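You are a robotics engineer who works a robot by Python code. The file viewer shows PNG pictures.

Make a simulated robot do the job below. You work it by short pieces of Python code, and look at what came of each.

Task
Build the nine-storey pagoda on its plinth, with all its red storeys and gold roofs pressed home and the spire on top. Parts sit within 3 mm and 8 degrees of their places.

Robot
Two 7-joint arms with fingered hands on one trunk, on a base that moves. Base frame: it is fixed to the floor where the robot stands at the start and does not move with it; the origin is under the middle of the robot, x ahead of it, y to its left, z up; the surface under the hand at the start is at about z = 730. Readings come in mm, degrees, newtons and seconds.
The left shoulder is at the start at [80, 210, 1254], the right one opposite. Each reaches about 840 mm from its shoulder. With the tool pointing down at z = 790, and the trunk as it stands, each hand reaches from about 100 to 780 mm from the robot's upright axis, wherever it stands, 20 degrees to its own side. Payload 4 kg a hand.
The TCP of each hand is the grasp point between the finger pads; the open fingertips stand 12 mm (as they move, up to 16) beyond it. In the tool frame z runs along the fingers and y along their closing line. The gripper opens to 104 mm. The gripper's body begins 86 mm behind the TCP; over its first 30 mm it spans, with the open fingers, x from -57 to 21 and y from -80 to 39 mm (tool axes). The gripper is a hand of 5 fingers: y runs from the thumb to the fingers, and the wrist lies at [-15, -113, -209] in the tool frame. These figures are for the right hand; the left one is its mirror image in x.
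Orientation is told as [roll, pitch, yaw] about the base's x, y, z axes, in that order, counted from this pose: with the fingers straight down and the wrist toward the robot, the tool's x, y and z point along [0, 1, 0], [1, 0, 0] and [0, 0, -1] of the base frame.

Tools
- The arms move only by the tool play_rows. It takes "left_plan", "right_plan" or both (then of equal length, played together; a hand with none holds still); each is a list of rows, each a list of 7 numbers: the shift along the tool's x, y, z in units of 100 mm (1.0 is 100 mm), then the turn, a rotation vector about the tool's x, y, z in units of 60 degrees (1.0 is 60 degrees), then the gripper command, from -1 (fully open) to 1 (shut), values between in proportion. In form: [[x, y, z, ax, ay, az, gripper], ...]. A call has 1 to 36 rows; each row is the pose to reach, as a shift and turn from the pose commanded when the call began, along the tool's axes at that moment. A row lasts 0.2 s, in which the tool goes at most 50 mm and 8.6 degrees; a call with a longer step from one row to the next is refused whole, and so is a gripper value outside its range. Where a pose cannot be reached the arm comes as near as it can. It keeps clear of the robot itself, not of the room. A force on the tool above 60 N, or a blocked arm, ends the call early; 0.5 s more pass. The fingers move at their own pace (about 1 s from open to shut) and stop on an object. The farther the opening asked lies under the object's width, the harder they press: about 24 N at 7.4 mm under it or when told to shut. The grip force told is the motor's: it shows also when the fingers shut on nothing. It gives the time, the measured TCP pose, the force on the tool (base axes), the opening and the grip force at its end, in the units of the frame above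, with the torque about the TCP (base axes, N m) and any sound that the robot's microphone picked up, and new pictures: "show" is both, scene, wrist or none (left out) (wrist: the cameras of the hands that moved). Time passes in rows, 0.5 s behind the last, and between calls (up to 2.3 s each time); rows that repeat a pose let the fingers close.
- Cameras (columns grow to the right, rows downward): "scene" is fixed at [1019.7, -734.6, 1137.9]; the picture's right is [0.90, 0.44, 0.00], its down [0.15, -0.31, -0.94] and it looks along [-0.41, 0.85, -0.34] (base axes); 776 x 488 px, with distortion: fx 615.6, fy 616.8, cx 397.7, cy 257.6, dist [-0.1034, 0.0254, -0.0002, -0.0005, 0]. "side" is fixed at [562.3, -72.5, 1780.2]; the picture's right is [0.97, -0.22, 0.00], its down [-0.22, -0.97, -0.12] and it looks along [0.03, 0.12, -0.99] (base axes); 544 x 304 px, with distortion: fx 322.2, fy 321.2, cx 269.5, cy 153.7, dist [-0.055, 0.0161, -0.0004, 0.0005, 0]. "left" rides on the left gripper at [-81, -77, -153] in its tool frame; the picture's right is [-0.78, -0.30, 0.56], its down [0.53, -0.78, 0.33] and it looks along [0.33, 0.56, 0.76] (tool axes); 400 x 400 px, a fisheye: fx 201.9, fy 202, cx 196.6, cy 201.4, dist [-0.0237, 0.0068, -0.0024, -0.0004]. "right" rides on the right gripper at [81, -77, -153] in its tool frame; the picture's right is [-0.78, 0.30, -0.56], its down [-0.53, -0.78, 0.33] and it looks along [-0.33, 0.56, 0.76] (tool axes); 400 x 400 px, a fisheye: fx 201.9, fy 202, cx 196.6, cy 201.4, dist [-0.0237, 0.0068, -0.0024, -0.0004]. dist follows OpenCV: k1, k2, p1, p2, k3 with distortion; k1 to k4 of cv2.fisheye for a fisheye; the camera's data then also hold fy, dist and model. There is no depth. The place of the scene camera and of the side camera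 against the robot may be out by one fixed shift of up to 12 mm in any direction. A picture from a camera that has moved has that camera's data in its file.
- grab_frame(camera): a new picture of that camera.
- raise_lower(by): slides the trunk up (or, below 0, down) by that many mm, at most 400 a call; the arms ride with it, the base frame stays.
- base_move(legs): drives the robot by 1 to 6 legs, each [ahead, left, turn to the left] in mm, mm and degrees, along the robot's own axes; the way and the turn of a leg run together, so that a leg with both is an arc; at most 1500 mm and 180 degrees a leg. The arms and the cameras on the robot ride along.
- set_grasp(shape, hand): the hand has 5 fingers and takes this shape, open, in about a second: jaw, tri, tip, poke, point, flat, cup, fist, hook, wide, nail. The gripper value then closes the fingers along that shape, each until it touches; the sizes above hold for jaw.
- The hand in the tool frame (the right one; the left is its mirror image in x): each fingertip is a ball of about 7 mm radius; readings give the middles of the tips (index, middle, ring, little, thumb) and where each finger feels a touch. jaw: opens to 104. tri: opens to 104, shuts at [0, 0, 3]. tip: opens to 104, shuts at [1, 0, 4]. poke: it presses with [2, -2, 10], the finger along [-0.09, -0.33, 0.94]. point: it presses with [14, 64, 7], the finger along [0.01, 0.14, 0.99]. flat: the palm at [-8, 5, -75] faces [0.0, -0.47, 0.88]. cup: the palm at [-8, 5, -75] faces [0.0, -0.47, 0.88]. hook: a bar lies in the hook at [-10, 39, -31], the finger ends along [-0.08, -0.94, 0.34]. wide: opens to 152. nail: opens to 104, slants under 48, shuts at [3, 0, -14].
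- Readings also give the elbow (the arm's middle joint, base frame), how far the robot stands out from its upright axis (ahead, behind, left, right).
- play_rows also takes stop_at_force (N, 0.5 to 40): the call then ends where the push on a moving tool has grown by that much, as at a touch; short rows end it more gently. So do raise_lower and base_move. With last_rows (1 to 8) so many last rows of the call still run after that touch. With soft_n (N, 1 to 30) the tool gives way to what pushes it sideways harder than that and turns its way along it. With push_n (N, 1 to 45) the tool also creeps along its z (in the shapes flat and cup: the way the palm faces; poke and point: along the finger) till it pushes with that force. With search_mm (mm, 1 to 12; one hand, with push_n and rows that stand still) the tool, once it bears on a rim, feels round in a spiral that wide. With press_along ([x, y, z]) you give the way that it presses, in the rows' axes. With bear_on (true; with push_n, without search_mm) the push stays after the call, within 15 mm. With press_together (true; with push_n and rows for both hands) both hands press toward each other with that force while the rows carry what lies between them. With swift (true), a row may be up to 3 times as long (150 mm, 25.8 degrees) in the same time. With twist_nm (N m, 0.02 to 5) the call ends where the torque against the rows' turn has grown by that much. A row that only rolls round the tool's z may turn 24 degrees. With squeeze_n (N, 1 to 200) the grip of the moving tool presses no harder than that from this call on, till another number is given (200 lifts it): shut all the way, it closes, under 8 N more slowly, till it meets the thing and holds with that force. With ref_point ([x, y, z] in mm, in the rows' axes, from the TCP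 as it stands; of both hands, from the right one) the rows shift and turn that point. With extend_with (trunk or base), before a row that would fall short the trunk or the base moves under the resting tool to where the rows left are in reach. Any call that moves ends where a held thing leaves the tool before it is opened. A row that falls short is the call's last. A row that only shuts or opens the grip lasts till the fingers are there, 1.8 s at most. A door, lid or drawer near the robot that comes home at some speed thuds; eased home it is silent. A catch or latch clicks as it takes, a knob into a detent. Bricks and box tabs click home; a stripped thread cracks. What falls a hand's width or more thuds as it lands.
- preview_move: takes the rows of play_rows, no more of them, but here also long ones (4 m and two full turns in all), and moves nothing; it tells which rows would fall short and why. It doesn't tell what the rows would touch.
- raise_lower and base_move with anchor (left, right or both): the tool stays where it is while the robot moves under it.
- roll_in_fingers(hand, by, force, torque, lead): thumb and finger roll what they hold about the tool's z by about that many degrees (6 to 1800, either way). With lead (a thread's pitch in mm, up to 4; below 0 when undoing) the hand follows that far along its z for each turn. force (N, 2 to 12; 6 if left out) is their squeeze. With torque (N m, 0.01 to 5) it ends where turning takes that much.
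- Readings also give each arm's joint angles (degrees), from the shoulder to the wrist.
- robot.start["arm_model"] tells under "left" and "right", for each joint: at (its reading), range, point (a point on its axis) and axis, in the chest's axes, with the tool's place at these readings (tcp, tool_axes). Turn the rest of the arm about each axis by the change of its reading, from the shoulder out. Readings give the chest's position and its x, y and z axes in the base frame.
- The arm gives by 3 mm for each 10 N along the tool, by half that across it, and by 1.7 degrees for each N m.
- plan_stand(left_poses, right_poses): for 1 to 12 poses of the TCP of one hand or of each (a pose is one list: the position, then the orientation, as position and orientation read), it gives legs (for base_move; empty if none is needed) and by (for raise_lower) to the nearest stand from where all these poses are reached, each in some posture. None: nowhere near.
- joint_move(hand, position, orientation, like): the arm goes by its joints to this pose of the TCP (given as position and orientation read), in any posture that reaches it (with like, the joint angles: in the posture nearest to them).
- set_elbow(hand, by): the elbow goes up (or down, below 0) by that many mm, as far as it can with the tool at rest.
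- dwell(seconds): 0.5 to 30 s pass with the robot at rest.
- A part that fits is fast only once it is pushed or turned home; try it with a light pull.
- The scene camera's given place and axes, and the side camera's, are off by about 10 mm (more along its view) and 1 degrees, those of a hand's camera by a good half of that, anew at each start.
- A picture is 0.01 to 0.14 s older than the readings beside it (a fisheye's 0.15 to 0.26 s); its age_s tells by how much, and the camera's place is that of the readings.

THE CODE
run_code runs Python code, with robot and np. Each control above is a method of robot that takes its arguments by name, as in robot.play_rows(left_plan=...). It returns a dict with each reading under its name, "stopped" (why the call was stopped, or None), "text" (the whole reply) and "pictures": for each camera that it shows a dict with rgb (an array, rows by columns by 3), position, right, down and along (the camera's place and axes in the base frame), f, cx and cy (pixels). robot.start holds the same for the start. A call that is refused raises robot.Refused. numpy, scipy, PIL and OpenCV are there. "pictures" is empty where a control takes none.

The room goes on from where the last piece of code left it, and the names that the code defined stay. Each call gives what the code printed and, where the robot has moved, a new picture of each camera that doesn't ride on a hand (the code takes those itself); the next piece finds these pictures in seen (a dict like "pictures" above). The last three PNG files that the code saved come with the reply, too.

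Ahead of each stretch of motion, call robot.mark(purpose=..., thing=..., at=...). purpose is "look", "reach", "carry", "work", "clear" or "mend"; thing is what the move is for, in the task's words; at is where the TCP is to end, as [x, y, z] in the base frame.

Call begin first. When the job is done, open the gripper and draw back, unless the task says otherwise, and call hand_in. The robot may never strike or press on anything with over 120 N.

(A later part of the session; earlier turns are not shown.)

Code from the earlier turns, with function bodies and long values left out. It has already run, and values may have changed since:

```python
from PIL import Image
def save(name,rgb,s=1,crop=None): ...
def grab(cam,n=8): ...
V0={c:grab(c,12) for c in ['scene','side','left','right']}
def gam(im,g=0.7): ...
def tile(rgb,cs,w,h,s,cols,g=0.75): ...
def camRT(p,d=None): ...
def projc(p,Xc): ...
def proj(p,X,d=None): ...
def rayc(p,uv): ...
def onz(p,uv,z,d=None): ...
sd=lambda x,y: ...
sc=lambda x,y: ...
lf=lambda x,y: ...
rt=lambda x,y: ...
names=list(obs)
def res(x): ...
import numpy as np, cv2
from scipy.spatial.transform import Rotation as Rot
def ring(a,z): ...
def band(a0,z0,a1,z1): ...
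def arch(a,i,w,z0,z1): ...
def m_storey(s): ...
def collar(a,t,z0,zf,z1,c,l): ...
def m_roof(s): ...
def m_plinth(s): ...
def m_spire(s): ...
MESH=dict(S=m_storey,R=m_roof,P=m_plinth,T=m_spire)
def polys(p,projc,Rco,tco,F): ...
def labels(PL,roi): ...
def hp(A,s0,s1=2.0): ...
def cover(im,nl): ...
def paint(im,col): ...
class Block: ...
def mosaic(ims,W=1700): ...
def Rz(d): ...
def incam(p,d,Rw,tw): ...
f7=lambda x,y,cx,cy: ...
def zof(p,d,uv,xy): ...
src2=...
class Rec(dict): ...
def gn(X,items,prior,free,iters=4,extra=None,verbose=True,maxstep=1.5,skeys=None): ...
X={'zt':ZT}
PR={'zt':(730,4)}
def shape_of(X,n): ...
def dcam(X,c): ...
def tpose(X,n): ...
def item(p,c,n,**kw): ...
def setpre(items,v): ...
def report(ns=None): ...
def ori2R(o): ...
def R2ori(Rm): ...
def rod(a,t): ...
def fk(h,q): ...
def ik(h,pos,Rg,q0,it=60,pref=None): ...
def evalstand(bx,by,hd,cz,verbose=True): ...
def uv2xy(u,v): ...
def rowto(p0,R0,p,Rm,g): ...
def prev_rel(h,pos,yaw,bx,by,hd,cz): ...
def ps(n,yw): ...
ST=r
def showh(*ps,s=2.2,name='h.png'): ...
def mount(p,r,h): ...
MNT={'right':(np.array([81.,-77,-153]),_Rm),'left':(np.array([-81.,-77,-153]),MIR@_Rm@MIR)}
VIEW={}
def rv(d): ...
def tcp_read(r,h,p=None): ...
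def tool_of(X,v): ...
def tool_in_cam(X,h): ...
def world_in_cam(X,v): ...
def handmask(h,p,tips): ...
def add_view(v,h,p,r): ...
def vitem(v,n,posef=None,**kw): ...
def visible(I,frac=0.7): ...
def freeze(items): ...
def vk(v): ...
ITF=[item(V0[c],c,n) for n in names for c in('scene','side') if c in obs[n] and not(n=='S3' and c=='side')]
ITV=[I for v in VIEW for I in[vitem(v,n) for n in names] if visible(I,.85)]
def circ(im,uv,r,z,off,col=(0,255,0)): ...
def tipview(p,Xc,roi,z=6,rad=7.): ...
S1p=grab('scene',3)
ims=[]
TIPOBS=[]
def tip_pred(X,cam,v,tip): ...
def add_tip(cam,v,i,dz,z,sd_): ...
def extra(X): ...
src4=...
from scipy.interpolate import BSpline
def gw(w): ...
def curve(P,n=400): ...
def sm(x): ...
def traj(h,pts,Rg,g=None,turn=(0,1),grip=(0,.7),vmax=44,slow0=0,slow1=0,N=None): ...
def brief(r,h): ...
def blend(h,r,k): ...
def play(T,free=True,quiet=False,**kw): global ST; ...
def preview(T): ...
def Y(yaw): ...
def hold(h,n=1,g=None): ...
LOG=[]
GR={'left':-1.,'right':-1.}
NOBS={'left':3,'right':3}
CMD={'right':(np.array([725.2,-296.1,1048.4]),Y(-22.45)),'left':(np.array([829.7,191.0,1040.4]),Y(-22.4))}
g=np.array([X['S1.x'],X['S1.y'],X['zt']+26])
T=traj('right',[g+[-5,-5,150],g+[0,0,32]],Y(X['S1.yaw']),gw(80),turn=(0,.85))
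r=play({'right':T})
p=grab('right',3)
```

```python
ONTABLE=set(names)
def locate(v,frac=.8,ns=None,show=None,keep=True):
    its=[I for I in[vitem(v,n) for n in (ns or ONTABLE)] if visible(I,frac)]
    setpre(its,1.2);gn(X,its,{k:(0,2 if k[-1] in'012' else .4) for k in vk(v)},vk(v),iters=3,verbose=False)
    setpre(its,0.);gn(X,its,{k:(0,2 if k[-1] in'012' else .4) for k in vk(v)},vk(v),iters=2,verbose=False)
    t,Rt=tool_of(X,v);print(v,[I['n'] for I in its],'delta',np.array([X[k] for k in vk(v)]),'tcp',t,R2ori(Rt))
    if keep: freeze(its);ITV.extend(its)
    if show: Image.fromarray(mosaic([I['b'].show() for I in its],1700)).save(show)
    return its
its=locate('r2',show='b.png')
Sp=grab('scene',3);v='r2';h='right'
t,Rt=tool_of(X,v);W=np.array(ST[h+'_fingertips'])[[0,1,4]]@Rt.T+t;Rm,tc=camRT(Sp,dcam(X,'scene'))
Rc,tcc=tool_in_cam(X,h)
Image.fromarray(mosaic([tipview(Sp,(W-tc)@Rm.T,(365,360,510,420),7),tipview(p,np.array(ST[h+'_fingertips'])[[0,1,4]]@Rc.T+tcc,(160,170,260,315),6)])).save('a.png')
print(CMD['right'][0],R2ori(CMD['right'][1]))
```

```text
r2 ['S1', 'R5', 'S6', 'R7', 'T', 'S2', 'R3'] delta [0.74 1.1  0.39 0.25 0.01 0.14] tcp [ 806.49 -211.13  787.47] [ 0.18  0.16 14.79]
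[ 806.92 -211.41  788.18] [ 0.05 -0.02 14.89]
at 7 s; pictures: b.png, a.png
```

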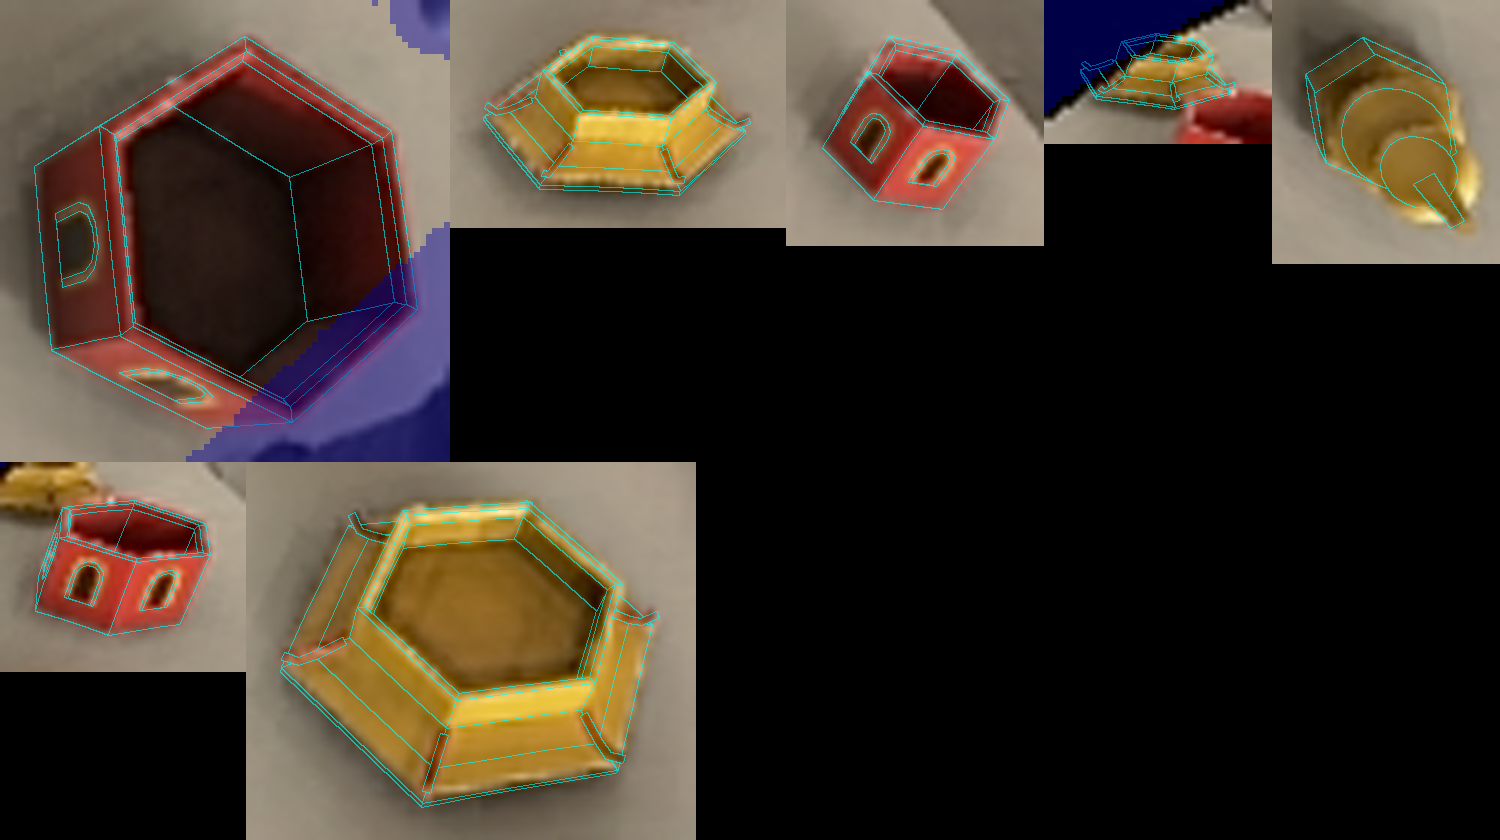

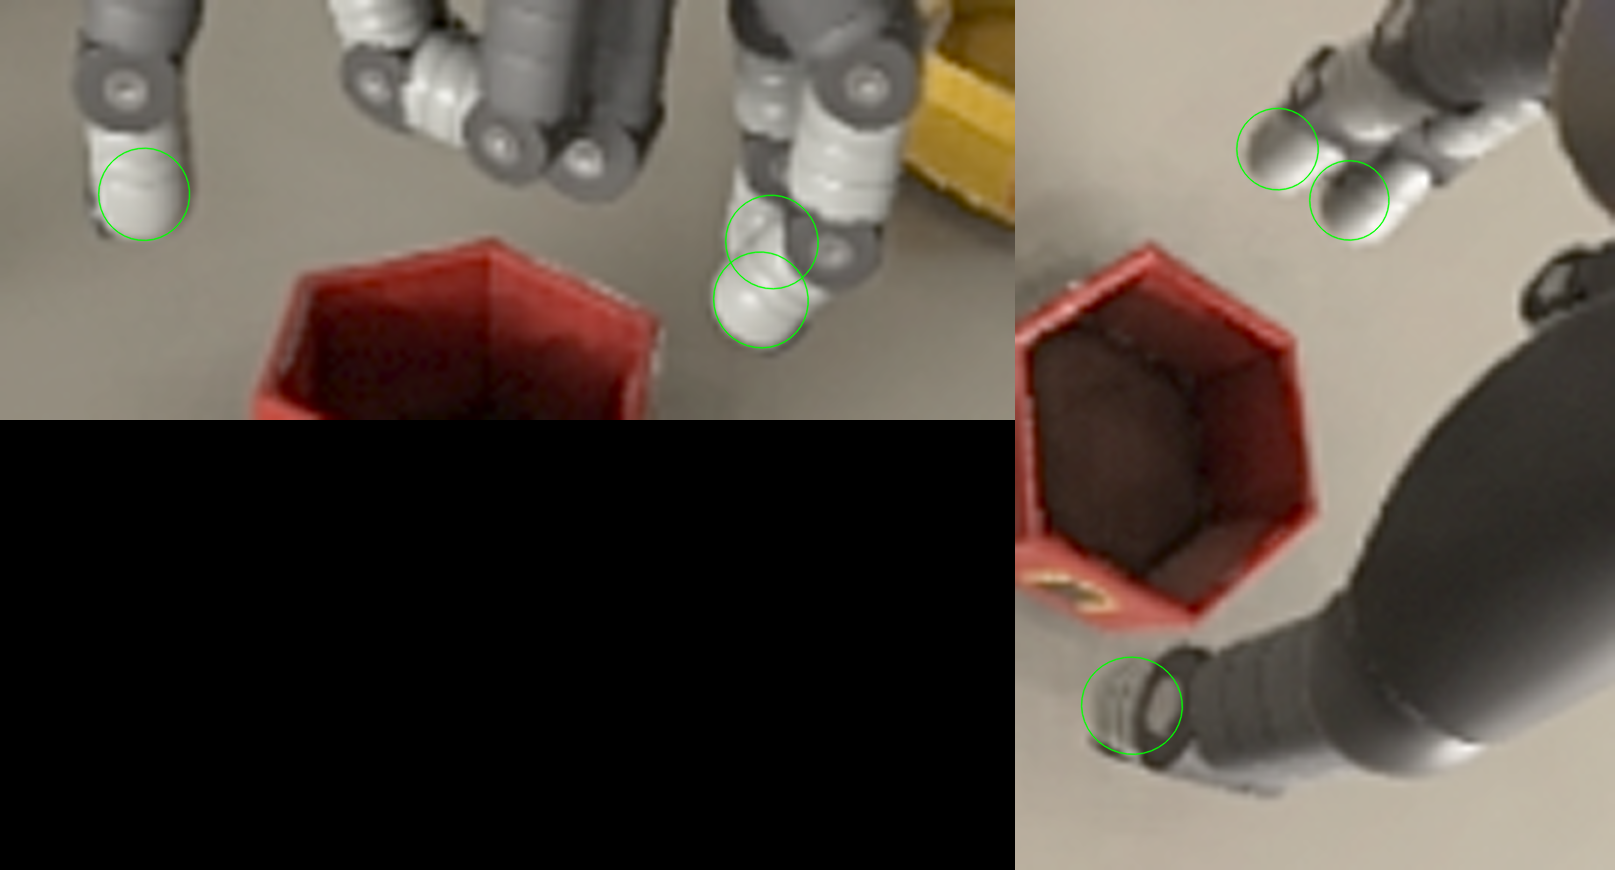

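```python
for a in[('scene','r2',4,(-3,-1),7,.6),('scene','r2',1,(0,1),7,.5),('right','r2',0,(6,2),6,.6),('right','r2',1,(6,2),6,.6),('right','r2',4,(3,1),6,.8)]: add_tip(*a)
for I in its:
    I['frozen']=False
    if I['n'] in('T','R7'): ITV.remove(I)
sdv=gn(X,ITF+ITV,PR,list(X),iters=3,extra=extra);freeze(ITV);report(['P','S1','R1'])
t,Rt=tool_of(X,'r2');print(t,CMD['right'][0])
CMD['right']=(0.5*(t+CMD['right'][0]),CMD['right'][1])
Rg=Y(X['S1.yaw']);g=np.array([X['S1.x'],X['S1.y'],X['zt']+26.3])-Rg@[0.3,-0.7,0]
T=traj('right',[g],Rg,turn=(0,.5));T+=[(g,Rg,1.)]*2;print(len(T))
r=play({'right':T},free=False);p=grab('right',3);add_view('r3','right',p,r);showh(p)
```

```text
Traceback (most recent call last):
  File "code19", line 5, in <module>
    if I['n'] in('T','R7'): ITV.remove(I)
                            ~~~~~~~~~~^^^
ValueError: The truth value of an array with more than one element is ambiguous. Use a.any() or a.all()
at 7 s; pictures: none, as the robot has not moved
```

```python
ITV[:]=[I for I in ITV if not(I['c']=='r2' and I['n'] in('T','R7'))]
for I in its: I['frozen']=False
sdv=gn(X,ITF+ITV,PR,list(X),iters=3,extra=extra);freeze(ITV);report(['P','S1','R1'])
t,Rt=tool_of(X,'r2');print(t,CMD['right'][0])
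CMD['right']=(0.5*(t+CMD['right'][0]),CMD['right'][1])
Rg=Y(X['S1.yaw']);g=np.array([X['S1.x'],X['S1.y'],X['zt']+26.3])-Rg@[0.3,-0.7,0]
T=traj('right',[g],Rg,turn=(0,.5));T+=[(g,Rg,1.)]*2;print(len(T))
r=play({'right':T},free=False);p=grab('right',3);add_view('r3','right',p,r);showh(p)
```

```text
it 0 cost 6067 max step right.1 -0.61
it 1 cost 5983 max step right.2 0.05
it 2 cost 5924 max step S2.y -0.06
P x 618.13(0.43) y -20.97(0.46) yaw 4.78(0.16) a 31.75(0.12)
S1 x 807.27(0.44) y -211.09(0.47) yaw 14.91(0.14) a 29.15(0.05) h 1.75(0.67) w 1.51(0.66) w0 -0.32(0.70) w1 1.13(0.68)
R1 x 495.73(0.62) y 222.80(0.54) yaw 12.10(0.27) a 29.56(0.13)
S h 29.42 t 3.38 w 3.43 wf 1.55 w0 8.97 w1 18.31
R de 11.93 ze 4.29 fa 1.35 zc 12.13 zt 21.38 sag 1.07 up 3.77 t 2.40 zf 12.43
P a0 67.88 z0 13.55 a1 55.42 z1 23.36 a2 43.48 z2 32.04 zt 41.67 t 2.32
T h 11.70 z1 19.82 r1 8.36 z2 35.68 r2 5.35 z3 57.10 r3 1.63
zt 730.3824332652571 0.42191070417134685
scene [ 4.52 -6.77  0.73 -0.46 -0.32 -0.54] [1.03 0.47 0.47 0.02 0.07 0.03]
side [  3.53 -11.36  -4.2    0.08   0.27  -0.44] [1.68 1.82 0.56 0.09 0.09 0.08]
left [ 2.82  3.86 -0.84 -0.19  0.62  0.18] [0.6  0.62 0.58 0.1  0.1  0.1 ]
right [-1.46  2.    5.35  0.06 -0.2   0.02] [0.4  0.38 0.35 0.08 0.09 0.09]
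[ 806.21 -211.5   787.5 ] [ 806.92 -211.41  788.18]
5
right t 9.2 stop None pos [807.4, -210.1, 758.5] ori [0.3, 0.0, 14.9] F [-0.3, -0.3, 0.3] T [0.02, 0.01, 0.0] w 50.9 gf 24.3
  tips [9.1, 33.3, 3.7] [-8.9, 33.7, 3.9] [0.2, -33.3, 3.8] elbow [405.1, -188.0, 974.2] q [1.5, 25.7, -12.1, 59.7, 26.3, -53.3, -36.2] chest 1252.8
  | left_mean force: [-0.1, -0.44, 0.33]
  | right_mean force: [0.04, -0.27, 0.05]
  | right_touch: [[9.0, 29.9, 3.5], [-9.1, 30.2, 4.2], -, -, [0.1, -28.3, 2.9]]
  | right joints allow a turn about the tool's z of: [120.0, -60.0]
at 9 s; pictures: scene, side, h.png
```

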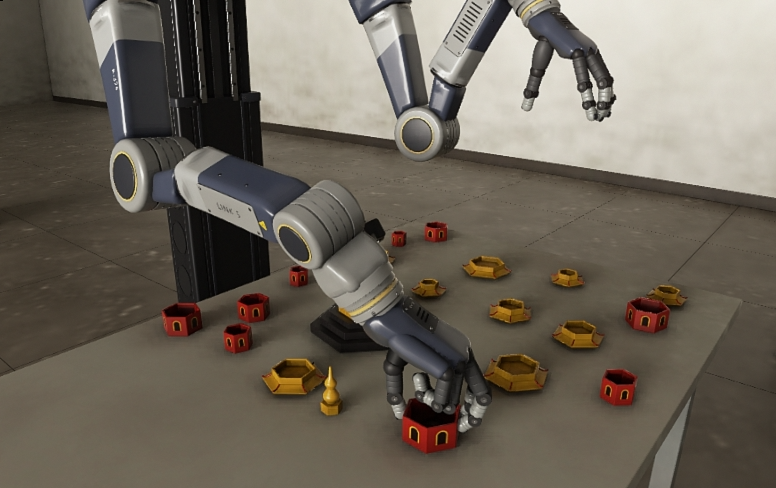

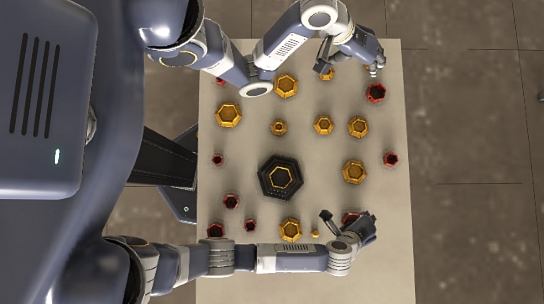

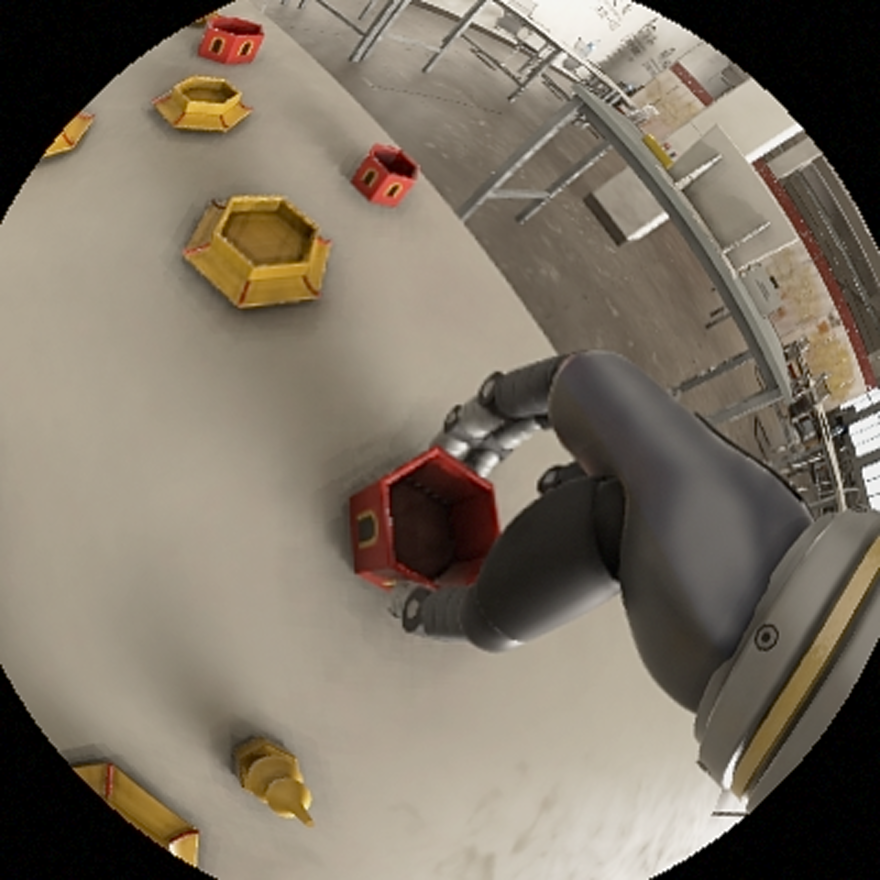

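```python
src5=r'''
RTP=Y(0).T
def held_pose(X,n):
    d=[X[f'H{n}.{j}'] for j in range(6)];return RTP@rv(d[3:]),np.array(d[:3])
def new_held(n,t):
    for j in range(6):
        v=float(t[j]) if j<3 else 0.;X[f'H{n}.{j}']=v;PR[f'H{n}.{j}']=(v,1.5 if j<3 else 2.5)
def hitem(v,n,**kw):
    def f(X):
        Rc,tc=tool_in_cam(X,VIEW[v]['h']);Rp,tp=held_pose(X,n);return Rc@Rp,Rc@tp+tc,shape_of(X,n)
    return dict(dict(p=VIEW[v]['p'],c=v,n=n,kind=n[0],f=f,mask=VIEW[v]['mask']),**kw)
def held_world(X,v,n):
    t,Rt=tool_of(X,v);Rp,tp=held_pose(X,n);return Rt@Rp,Rt@tp+t
def hk(n): return [f'H{n}.{j}' for j in range(6)]
'''
exec(src5)
its=locate('r3',ns=['S2','R5','S6','R3'])
t,Rt=tool_of(X,'r3');new_held('S1',Rt.T@(tpose(X,'S1')[1]-t));print([X[k] for k in hk('S1')])
I=hitem('r3','S1',pre=.8);gn(X,[I],PR,hk('S1'),iters=3,verbose=False);I['pre']=0;sdv=gn(X,[I],PR,hk('S1'),iters=3,verbose=False)
print(np.array([X[k] for k in hk('S1')]),np.array([sdv[k] for k in hk('S1')]));Rw,tw=held_world(X,'r3','S1');print(tw,Rot.from_matrix(Rw).as_euler('xyz',degrees=True))
ONTABLE.discard('S1')
def tcp_for(n,Rw,tw):
    Rp,tp=held_pose(X,n);Rt=Rw@Rp.T;return tw-Rt@tp,Rt
tp_,Rt=tcp_for('S1',Rz(X['P.yaw']),np.array([X['P.x'],X['P.y'],X['zt']+41.7+5]));print(tp_,R2ori(Rt))
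p0=CMD['right'][0]
T=traj('right',[p0+[0,0,85],tp_+[0,0,55],tp_],Rt,turn=(.15,.85));print(len(T),preview({'right':T}))
robot.mark(purpose='carry',thing='largest red storey',at=(tp_-[0,0,14.6]).round(1).tolist())
r=play({'right':T});p=grab('right',3);add_view('r4','right',p,r);showh(p);Sp=grab('scene',3)
```

```text
r3 ['S2', 'R5', 'S6', 'R3'] delta [ 0.73  0.3  -0.33  0.13  0.04 -0.03] tcp [ 807.59 -209.97  758.96] [ 0.28  0.12 14.86]
[-1.1432150427255334, -0.5354576870641128, 28.576220202555742, 0.0, 0.0, 0.0]
[-0.81  0.25 28.15  0.54  0.84 -0.57] [0.2  0.27 0.29 0.31 0.43 0.3 ]
[ 807.95 -210.57  730.81] [ 0.81  0.96 14.3 ]
[617.36 -19.96 805.21] [-0.55 -0.84  5.35]
10 every row is in reach
  read-cmd [-1.56  1.66  0.49] [0.14 0.05 0.25]
right t 11.6 stop None pos [615.8, -18.3, 805.7] ori [-0.4, -0.8, 5.6] F [0.2, 0.6, -0.2] T [0.01, 0.0, 0.03] w 48.0 gf 23.9
  tips [8.5, 34.2, 4.1] [-8.9, 33.7, 3.9] [0.2, -33.3, 3.8] elbow [218.9, -132.9, 965.6] q [-15.0, -13.6, -27.1, 107.6, -15.7, -58.6, 14.8] chest 1253.6
  | right_touch: [[7.7, 28.6, 3.7], [-8.0, 28.9, 4.2], -, -, [-0.3, -28.4, 3.8]]
  | right joints allow a turn about the tool's z of: [80.0, -230.0]
at 12 s; pictures: scene, side, h.png
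```

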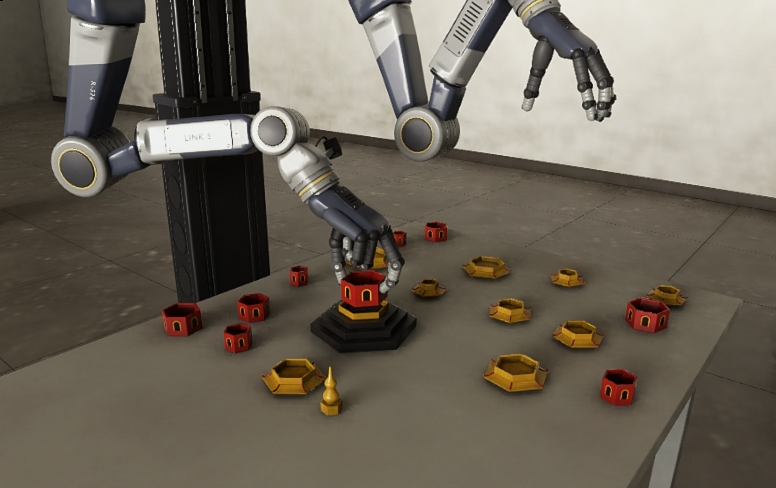

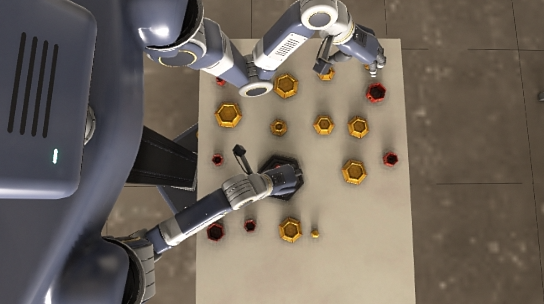

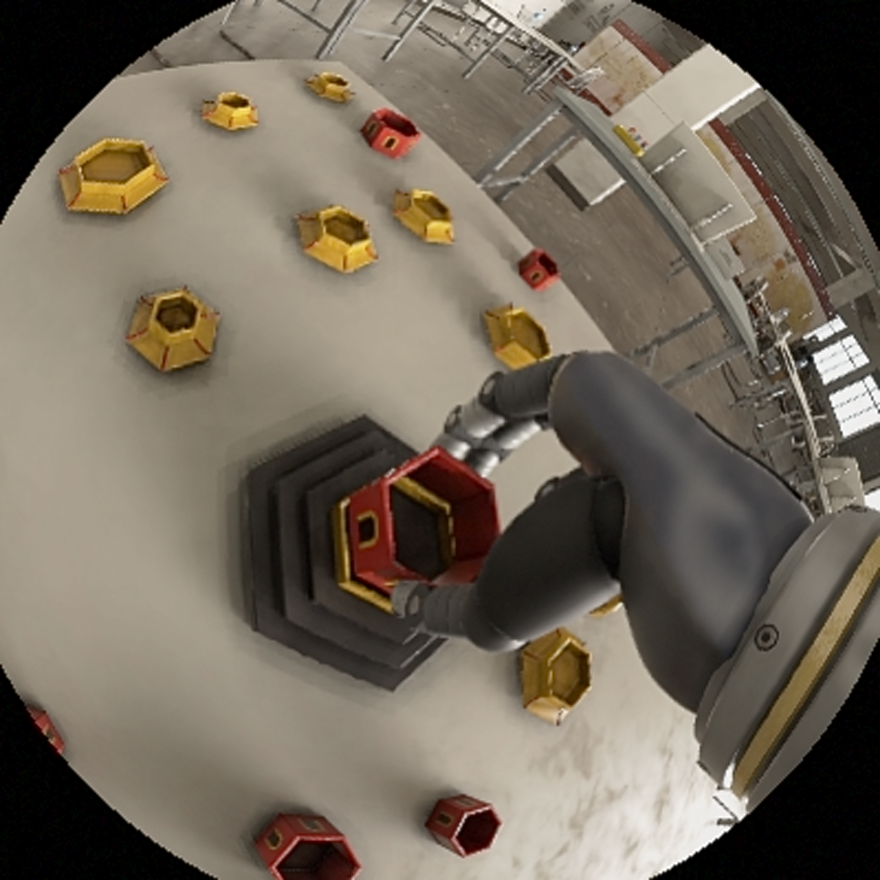

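```python
src6=r'''
CTX=[None]
_Binit=Block.__init__ if not hasattr(Block,'_o') else Block._o
Block._o=_Binit
def _init(s,*a,**k):
    _Binit(s,*a,**k);s.under=[];s.over=[]
    if CTX[0] is not None:
        off=55
        for lst,dst in zip(CTX[0],(s.under,s.over)):
            for Rc,tc,F in lst:
                dst+=[(l+off,uv) for l,uv in polys(s.p,projc,Rc,tc,F)];off+=55
def _lab(s,Rco,tco,shape): return labels(s.under+polys(s.p,s.projc,Rco,tco,s.meshf(shape))+s.over,s.roi)
Block.__init__=_init;Block.lab=_lab
exec(src2.replace("b=Block(I['p']","CTX[0]=I['ctx'](X) if I.get('ctx') else None;b=Block(I['p']").replace("if not b.ok: continue","CTX[0]=None\n                if not b.ok: continue"))
def m_held(n):
    if n[0]=='S': return lambda s:m_storey(s)[1:]
    return MESH[n[0]]
def m_top(n):
    if n[0]=='S':
        def f(s):
            F=m_storey(s)
            for i,(l,q) in enumerate(F):
                if 14<=l<20: q=q.copy();q[:,2]=np.maximum(q[:,2],9.);F[i]=(l,q)
            return F
        return f
    return MESH[n[0]]
def wpose(X,n):
    if n=='P': return tpose(X,'P')
    return Rz(X[f'W{n}.yaw']),np.array([X[f'W{n}.x'],X[f'W{n}.y'],X[f'W{n}.z']])
def wk(n): return [f'W{n}.{q}' for q in('x','y','z','yaw')]
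def cam_of(X,c):
    if c in VIEW: return world_in_cam(X,c)
    Rm,t=camRT(V0[c],dcam(X,c));return Rm,-Rm@t
def scenemask(p,v):
    m=np.ones(p['rgb'].shape[:2],np.uint8);h=VIEW[v]['h'];t,Rt=tool_of(X,v);tp=np.array(VIEW[v]['r'][h+'_fingertips']);sx=1 if h=='right' else -1
    Rc,tc=cam_of(X,'scene');dep=(Rc@t+tc)[2]
    segs=[(tp[i],tp[i]+[0,8*np.sign(tp[i,1]),-35],8.5) for i in(0,1,4)]+[(tp[i],tp[i]+[-2*sx,30,22],11) for i in(2,3)]
    for a,b,rad in segs:
        for s_ in np.linspace(0,1,8):
            x=Rc@(Rt@(a+(b-a)*s_)+t)+tc
            if x[2]<dep+12: cv2.circle(m,tuple(np.round(projc(p,x)[0]).astype(int).tolist()),int(np.ceil(rad*p['f']/x[2])),0,-1)
    return m
STACK=['P']
def pair_items(c,p,mask,v,n):
    """the held part n (hand view v) and the tower's top, in camera c"""
    top=STACK[-1]
    def P_(X,pose): Rc,tc=cam_of(X,c);return Rc@pose[0],Rc@pose[1]+tc
    below=lambda X,ns:[(*P_(X,wpose(X,q)),m_top(q)(shape_of(X,q))) for q in ns]
    out=[]
    if n:
        fh=hitem(v,n)['f'] if c==v else (lambda X:(*P_(X,held_world(X,v,n)),shape_of(X,n)))
        out.append(dict(p=p,c=c,n=n,kind=n[0],mesh=m_held(n),mask=mask,f=fh,ctx=lambda X:(below(X,STACK[-2:]),[])))
    ov=lambda X:[(*fh(X)[:2],m_held(n)(shape_of(X,n)))] if n else []
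    out.append(dict(p=p,c=c,n=top,kind=top[0],mesh=m_top(top),mask=mask,f=lambda X:(*P_(X,wpose(X,top)),shape_of(X,top)),ctx=lambda X:(below(X,STACK[-2:-1]),ov(X))))
    return out
def rel(X,v,n):
    Rw,tw=held_world(X,v,n);Rq,tq=wpose(X,STACK[-1])
    e=Rot.from_matrix(Rw@Rq.T).as_euler('xyz',degrees=True);e[2]=(e[2]+30)%60-30
    return tw-tq,e
def align(v,n,Sp,tilt=True,show='a.png',land=True):
    lm=locate(v,keep=False) if land else []
    for I in lm: I['w']=.5
    freeze(lm)
    A=pair_items(v,VIEW[v]['p'],VIEW[v]['mask'],v,n);B=pair_items('scene',Sp,scenemask(Sp,v),v,n)
    fr=vk(v)+hk(n)+(wk(STACK[-1]) if STACK[-1]!='P' else [])
    pr=dict(PR);pr.update({k:(0,1.2 if k[-1] in'012' else .2) for k in vk(v)})
    setpre(A+B,.8);gn(X,lm+A+B,pr,fr,iters=3,verbose=False);setpre(A+B,0)
    keep=dict(X)
    sd_=gn(X,lm+A,pr,fr,iters=3,verbose=False);print(' hand cam only',*rel(X,v,n));X.update(keep)
    sd_=gn(X,lm+A+B,pr,fr,iters=4,verbose=False);print(' both         ',*rel(X,v,n))
    print(' held',np.array([X[k] for k in hk(n)]),'sd',np.array([sd_[k] for k in hk(n)]),'\n tcp',tool_of(X,v)[0],R2ori(tool_of(X,v)[1]),'cmd',CMD[VIEW[v]['h']][0],R2ori(CMD[VIEW[v]['h']][1]),'top',wpose(X,STACK[-1])[1])
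    if show: Image.fromarray(mosaic([I['b'].show() for I in A+B],1700)).save(show)
    return lm,A,B
'''
exec(src6)
_=align('r4','S1',Sp)
```

```text
r4 ['R5', 'R8', 'R9', 'S6', 'P', 'S5', 'R7', 'R2', 'S2', 'R3', 'R6', 'R4', 'S7'] delta [ 0.59  1.1  -1.64 -0.1  -0.13 -0.03] tcp [616.77 -17.33 808.37] [-0.52 -0.93  5.6 ]
 hand cam only [-0.01  2.5  50.  ] [ 0.31 -0.66  0.52]
 both          [ 0.05  2.49 49.53] [ 0.67 -0.65  0.33]
 held [-1.03  0.75 28.45  1.12  0.22 -0.49] sd [0.11 0.08 0.09 0.18 0.18 0.12] 
 tcp [616.85 -17.31 808.33] [-0.51 -0.92  5.6 ] cmd [617.05 -19.63 805.31] [-0.52 -0.83  5.4 ] top [618.13 -20.97 730.38]
Traceback (most recent call last):
  File "code22", line 77, in <module>
    _=align('r4','S1',Sp)
KeyError: 'b'
at 12 s; pictures: none, as the robot has not moved
```

```python
exec(src6.split('def align')[1].join(['def align','']).replace("for I in A+B]","for I in A+B if 'b' in I]"))
lm,A,B=align('r4','S1',Sp)
for r in LOG:
    q=r['right_joint angles'];pp,RR,_,_=fk('right',q);Rch=np.array(r['chest axes']).T
    print(Rch@pp+r['chest position'],r['right_position'],r['chest position'])
print(camRT(VIEW['r4']['p'])[1]-ori2R(ST['right_orientation'])@MNT['right'][0])
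```

```text
r4 ['R5', 'R8', 'R9', 'S6', 'P', 'R7', 'R2', 'S2', 'R6', 'R4', 'S7'] delta [ 0.45  1.34 -2.28 -0.01 -0.03 -0.06] tcp [617.02 -17.44 809.  ] [-0.42 -0.84  5.64]
 hand cam only [ 0.56  2.13 49.94] [ 0.44 -0.74  0.51]
 both          [ 0.3   2.19 49.81] [ 0.76 -0.49  0.17]
 held [-1.27  0.85 28.81  1.13  0.29 -0.68] sd [0.11 0.09 0.11 0.2  0.2  0.12] 
 tcp [617.01 -17.43 808.98] [-0.42 -0.85  5.63] cmd [617.05 -19.63 805.31] [-0.52 -0.83  5.4 ] top [618.13 -20.97 730.38]
[ 802.75 -211.33  788.94] [805.0, -212.5, 787.3] [314.6, 87.4, 1252.8]
[ 805.04 -210.    758.32] [807.4, -210.1, 758.5] [314.6, 87.4, 1252.8]
[614.48 -17.57 807.2 ] [615.8, -18.3, 805.7] [314.4, 87.5, 1253.6]
[615.65 -17.55 808.56]
at 12 s; pictures: a.png
```

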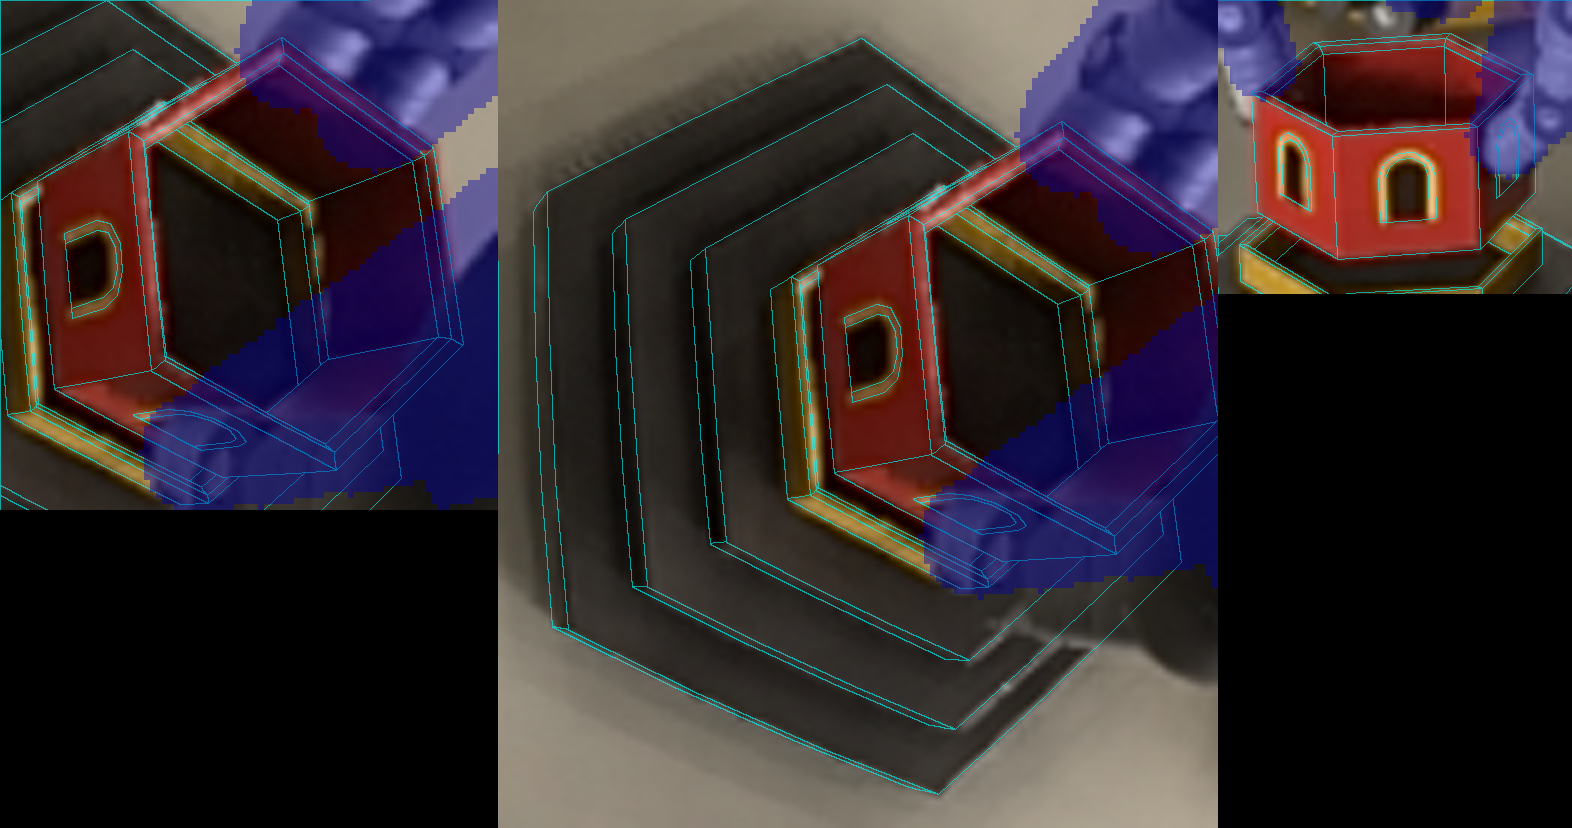

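```python
def goal_cmd(v,n,dz,ktilt=0.7,off=(0,0)):
    """commanded pose that brings the held part over the tower's top, its bottom dz above the top part's origin"""
    h=VIEW[v]['h'];Rw,tw=held_world(X,v,n);Rq,tq=wpose(X,STACK[-1]);d,e=rel(X,v,n)
    Q=rv(-e*[ktilt,ktilt,1]);t,Rt=tool_of(X,v)
    tn=tq+[off[0],off[1],dz]+Q@(t-tw)
    return CMD[h][0]+(tn-t),Q@CMD[h][1]
pa,Ra=goal_cmd('r4','S1',45.,off=(0,-.1))
T=[(pa+[0,0,-z],Ra,1.) for z in(0,2.5,6,10,13,15)]
r=play({'right':T},free=False,stop_at_force=8)
p=grab('right',2);add_view('r5','right',p,r);Sp=grab('scene',2);print(CMD['right'][0])
Image.fromarray(np.hstack([cv2.resize(gam(p['rgb'])[170:320,120:270],None,fx=5,fy=5,interpolation=cv2.INTER_CUBIC),cv2.resize(gam(Sp['rgb'])[240:365,300:425],None,fx=6,fy=6,interpolation=cv2.INTER_CUBIC)])).save('a.png')
```

```text
right t 13.4 stop stopped in row 6 (right hand): the force on the tool changed by as much as was asked; the commanded pose now lies on the row's line, as far along as the tool got pos [615.8, -20.6, 794.1] ori [-1.0, -0.4, 5.2] F [0.1, 0.3, -0.3] T [0.01, -0.04, -0.02] w 47.4 gf 24.0
  tips [8.2, 32.2, 3.7] [-9.1, 32.8, 3.4] [0.2, -33.3, 3.8] elbow [215.2, -136.0, 965.3] q [-14.8, -13.8, -27.0, 105.5, -16.7, -57.0, 15.7] chest 1253.6
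  | right_touch: [[8.1, 29.0, 3.7], [-9.4, 28.8, 3.8], -, -, [0.0, -29.5, 3.4]]
  | right joints allow a turn about the tool's z of: [80.0, -230.0]
  | stopped in row 6 (right hand): the force on the tool changed by as much as was asked; the commanded pose now lies on the row's line, as far along as the tool got
[615.8 -20.6 794.1]
at 13 s; pictures: scene, side, a.png
```

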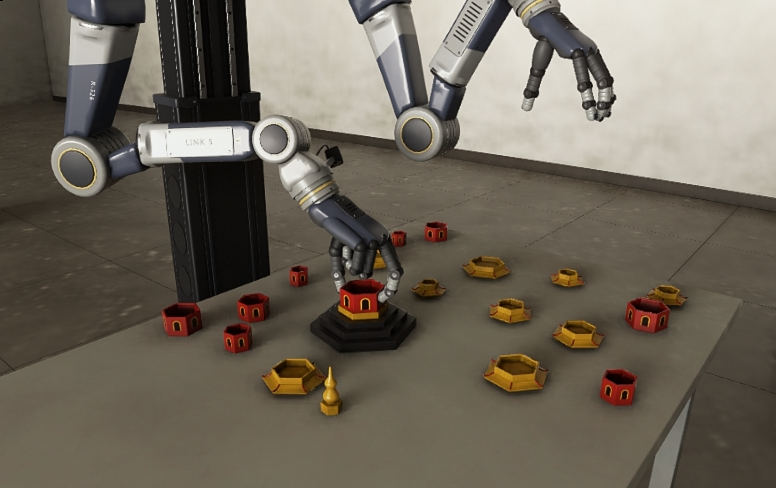

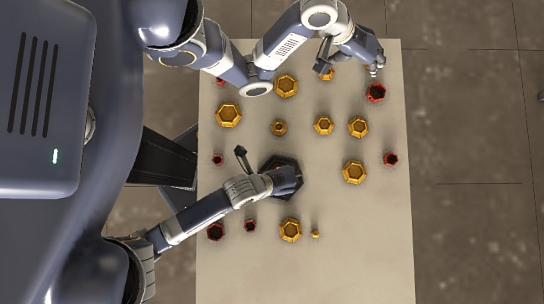

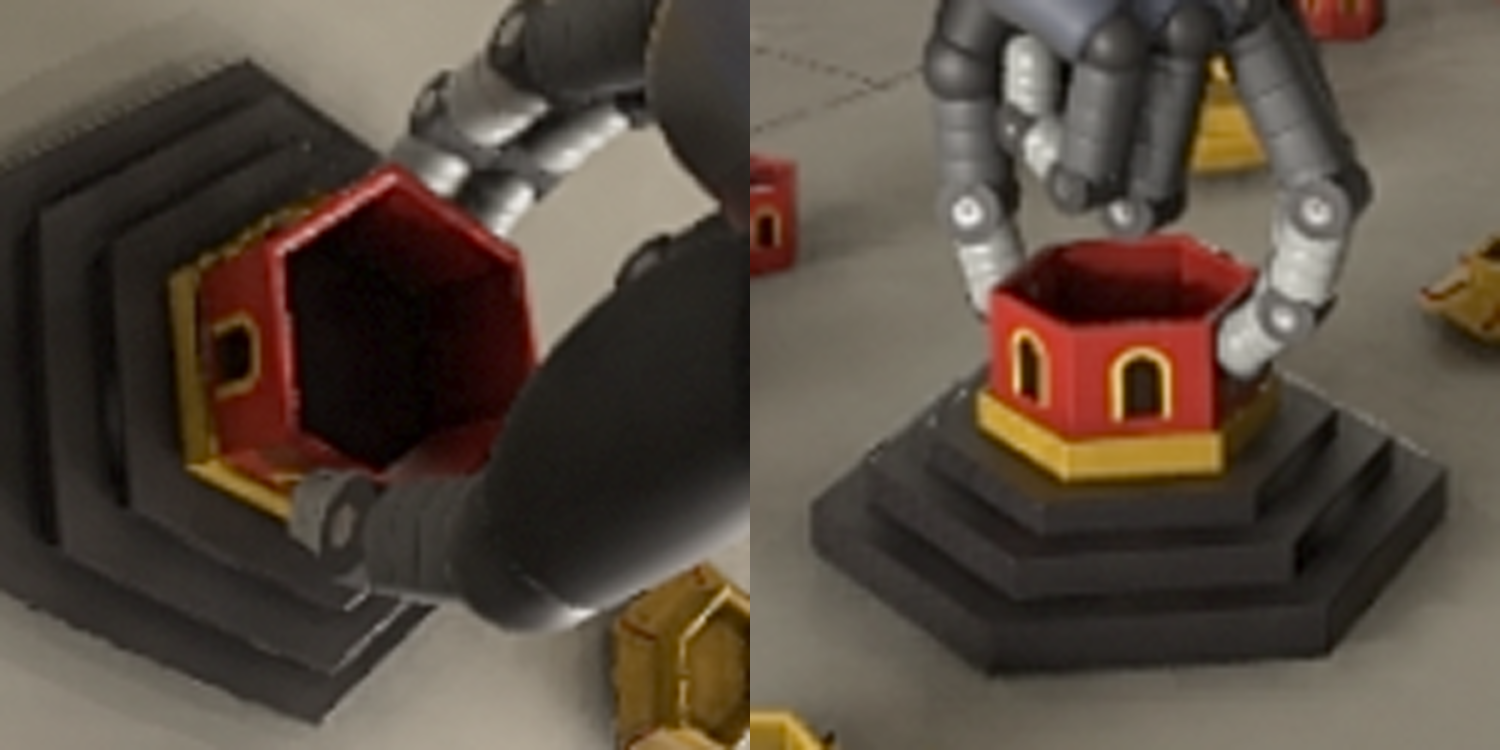

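```python
def peek(h,Sp,p,name='a.png'):
    t,Rt=tcp_read(ST,h);c=proj(Sp,t-[0,0,20],dcam(X,'scene'))[0].astype(int);y0=max(0,c[1]-62);x0=c[0]-62
    Image.fromarray(np.hstack([cv2.resize(gam(p['rgb'])[170:320,122:272],None,fx=4,fy=4,interpolation=cv2.INTER_CUBIC),cv2.resize(gam(Sp['rgb'])[y0:y0+120,x0:x0+120],None,fx=5,fy=5,interpolation=cv2.INTER_CUBIC)])).save(name)
def scene_z(Sp,n,v,z0):
    """fit the part n where it sits now, in the scene picture"""
    Rq,tq=wpose(X,STACK[-1])
    for k,val,s_ in zip(wk(n),[tq[0],tq[1],z0,X['P.yaw']],[.3,.3,5,.7]): X[k]=float(val);PR[k]=(val,s_)
    def P_(X,pose): Rc,tc=cam_of(X,'scene');return Rc@pose[0],Rc@pose[1]+tc
    I=dict(p=Sp,c='scene',n=n,kind=n[0],mesh=m_top(n),mask=scenemask(Sp,v) if v else None,f=lambda X:(*P_(X,wpose(X,n)),shape_of(X,n)),ctx=lambda X:([(*P_(X,wpose(X,q)),m_top(q)(shape_of(X,q))) for q in STACK[-2:]],[]))
    I['pre']=1.2;gn(X,[I],PR,wk(n),iters=4,verbose=False);I['pre']=0;gn(X,[I],PR,wk(n),iters=3,verbose=False)
    print(' ',n,'sits at',np.array([X[k] for k in wk(n)]),'above the one below: %.2f'%(X[f'W{n}.z']-tq[2]));return I
I=scene_z(Sp,'S1','r5',X['zt']+36)
robot.mark(purpose='work',thing='largest red storey',at=[617,-21,790])
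r=play({'right':hold('right',5)},free=False,push_n=20)
p=grab('right',2);add_view('r6','right',p,r);Sp=grab('scene',2);peek('right',Sp,p);I=scene_z(Sp,'S1','r6',X['zt']+33)
```

```text
S1 sits at [617.75 -20.97 767.48   4.31] above the one below: 37.10
right t 14.6 stop None pos [616.9, -20.4, 788.2] ori [-0.8, -0.6, 5.2] F [-2.8, -0.6, 19.7] T [-0.02, 0.33, 0.0] w 48.5 gf 24.0
  tips [8.2, 32.2, 3.7] [-9.1, 32.8, 3.4] [-0.6, -33.5, 2.6] elbow [215.7, -134.4, 964.7] q [-14.7, -13.6, -26.7, 104.2, -16.5, -55.6, 15.8] chest 1254.0
  | left_mean force: [0.16, 0.06, -0.18]
  | right_mean force: [-1.54, -1.01, 12.66]
  | right_touch: [[8.4, 29.3, 4.4], [-8.9, 29.2, 2.8], -, -, [-0.3, -29.2, 3.1]]
  | right joints allow a turn about the tool's z of: [90.0, -230.0]
  S1 sits at [618.01 -21.04 762.57   4.57] above the one below: 32.18
at 15 s; pictures: scene, side, a.png
```

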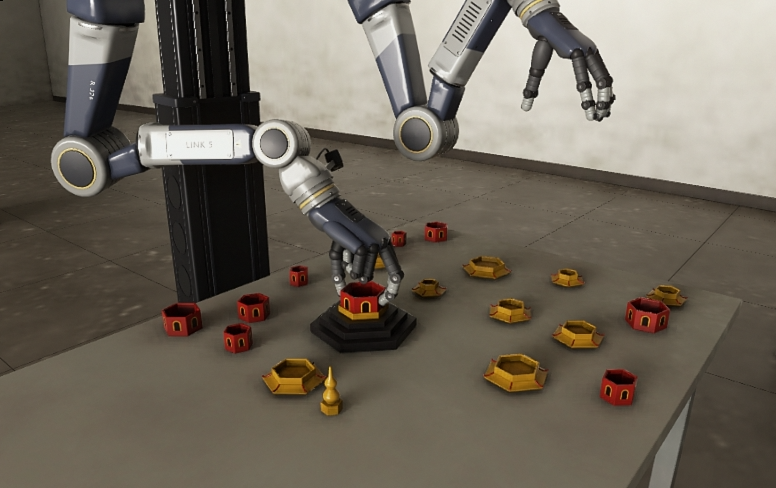

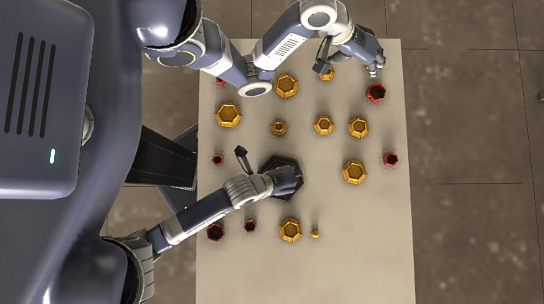

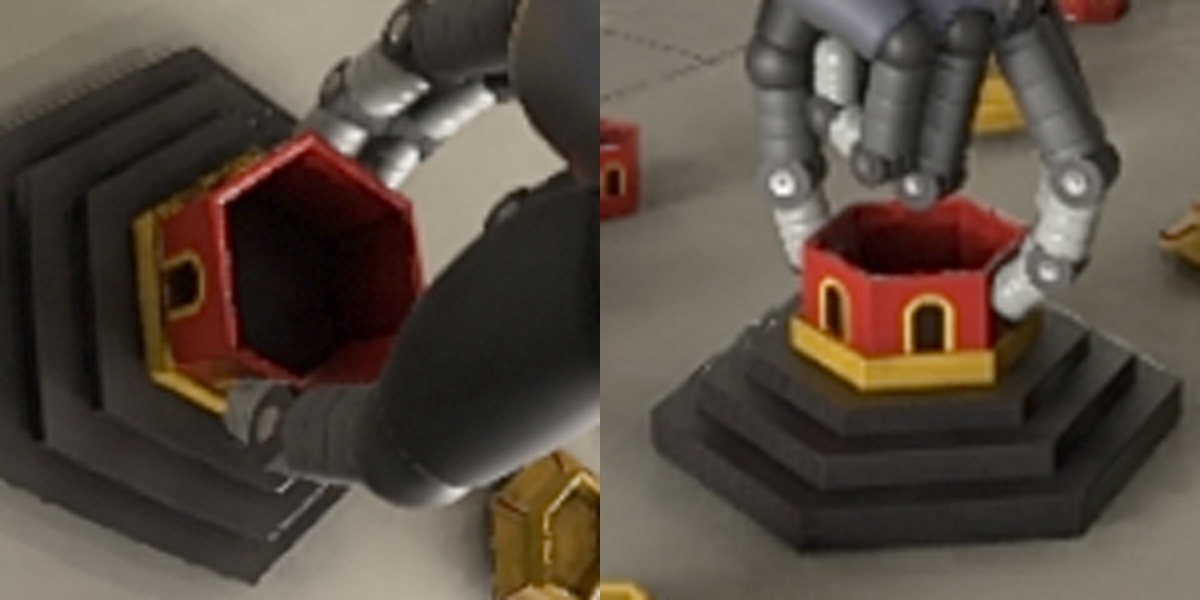

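```python
STACK.append('S1')
for k,val in zip(wk('S1'),[X['P.x'],X['P.y'],X['WS1.z'],X['P.yaw']]): X[k]=val;PR[k]=(val,.3)
robot.mark(purpose='reach',thing='largest gold roof',at=[496,223,752])
r=robot.set_grasp(shape='tri',hand='left');ST=r;brief(r,'right');brief(r,'left');print(CMD['right'][0])
```

```text
right t 15.6 stop None pos [617.4, -20.1, 788.3] ori [-0.8, -0.6, 5.2] F [-0.7, -0.9, 18.3] T [-0.03, 0.29, 0.04] w 48.5 gf 23.3
  tips [8.2, 32.2, 3.7] [-9.1, 32.8, 3.4] [-0.6, -33.5, 2.6] elbow [216.6, -131.5, 964.4] q [-14.7, -13.6, -26.8, 104.2, -16.5, -55.6, 15.7] chest 1253.9
  | right_touch: [[9.2, 29.1, 4.1], [-8.5, 28.7, 3.3], -, -, [-0.1, -28.8, 2.7]]
left t 15.6 stop None pos [828.3, 192.0, 1040.1] ori [0.0, 0.1, -22.3] F [0.1, 0.2, 0.4] T [0.01, -0.01, 0.0] w 102.0 gf 0.1
  tips [-8.1, 57.9, 3.4] [9.2, 59.4, 4.3] [0.1, -59.6, 2.5] elbow [594.9, 243.8, 982.5] q [19.1, 29.0, 3.1, 120.6, 12.8, -114.3, -13.3] chest 1253.9
  | right_touch: [[9.2, 29.1, 4.1], [-8.5, 28.7, 3.3], -, -, [-0.1, -28.8, 2.7]]
[616.9 -20.4 788.2]
at 16 s; pictures: scene, side
```

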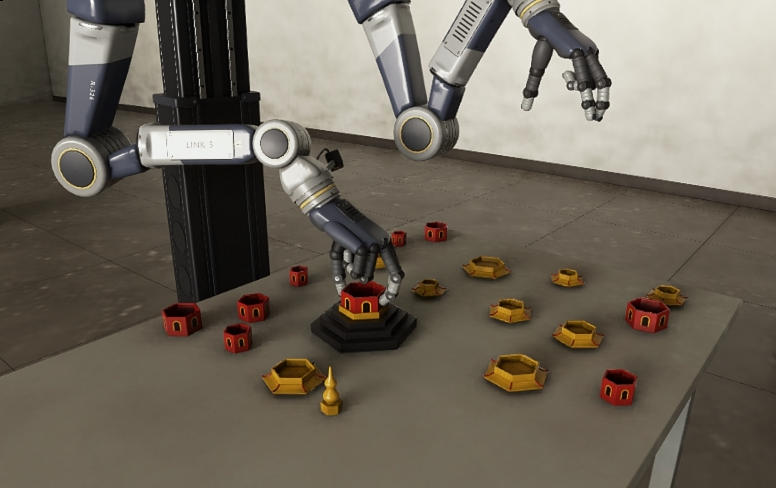

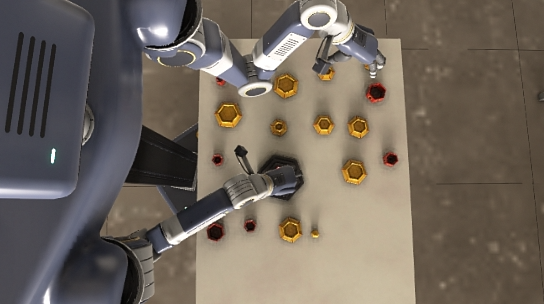

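```python
import re,ast
def cmd_query(h):
    t=robot.preview_move(**{h+'_plan':[[0,0,0,0,0,0,GR[h]]]})['text']
    W=np.array(ast.literal_eval(re.search(r'\[\[.*\]\]',t).group(0)));tp=np.array(ST[h+'_fingertips'])
    return (W-tp@CMD[h][1].T).mean(0)
print('commanded',cmd_query('right'),CMD['right'][0],cmd_query('left'),CMD['left'][0])
def release_rows(h,w):
    CMD[h]=(cmd_query(h),CMD[h][1]);p0,R0=CMD[h];F=max(0,ST[h+'_wrist_force'][2]);up=p0+[0,0,0.27*F]
    return [(up,R0,GR[h]),(up,R0,gw(w))]
def chain(h,T0,*a,**k):
    c,g=CMD[h],GR[h];CMD[h]=T0[-1][:2];GR[h]=T0[-1][2]
    try: return T0+traj(h,*a,**k)
    finally: CMD[h]=c;GR[h]=g
T=release_rows('right',76);u=T[-1][0];e=np.array([500.,-190,880])
T=chain('right',T,[u+[0,0,60],u+[-30,-50,90],e],Y(20),gw(72),turn=(.3,1));print(len(T),preview({'right':T}))
robot.mark(purpose='clear',thing='largest red storey',at=e.tolist())
r=play({'right':T});print(cmd_query('right'))
Sp=grab('scene',3);STACK.pop();I=scene_z(Sp,'S1',None,762.5);STACK.append('S1');Image.fromarray(I['b'].show()).save('a.png')
```

```text
commanded [615.74 -20.66 778.26] [616.9 -20.4 788.2] [ 827.57  191.82 1041.24] [ 829.7  191.  1040.4]
10 every row is in reach
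  read-cmd [2.1 0.4 1.8] [-0.29  0.21 -0.2 ]
right t 18.9 stop None pos [502.1, -189.6, 881.8] ori [-0.2, 0.3, 19.8] F [-0.6, 0.5, -0.7] T [-0.04, -0.01, -0.01] w 73.0 gf 0.1
  tips [9.6, 43.0, 4.0] [-9.2, 42.8, 3.8] [0.0, -43.5, 2.5] elbow [156.9, -86.1, 996.2] q [-7.2, -27.5, 23.1, 130.8, 39.5, -81.7, -51.2] chest 1254.2
  | right joints allow a turn about the tool's z of: [60.0, -40.0]
[ 500.19 -189.65  881.43]
  S1 sits at [618.21 -21.03 762.73   4.81] above the one below: 32.35
at 19 s; pictures: scene, side, a.png
```

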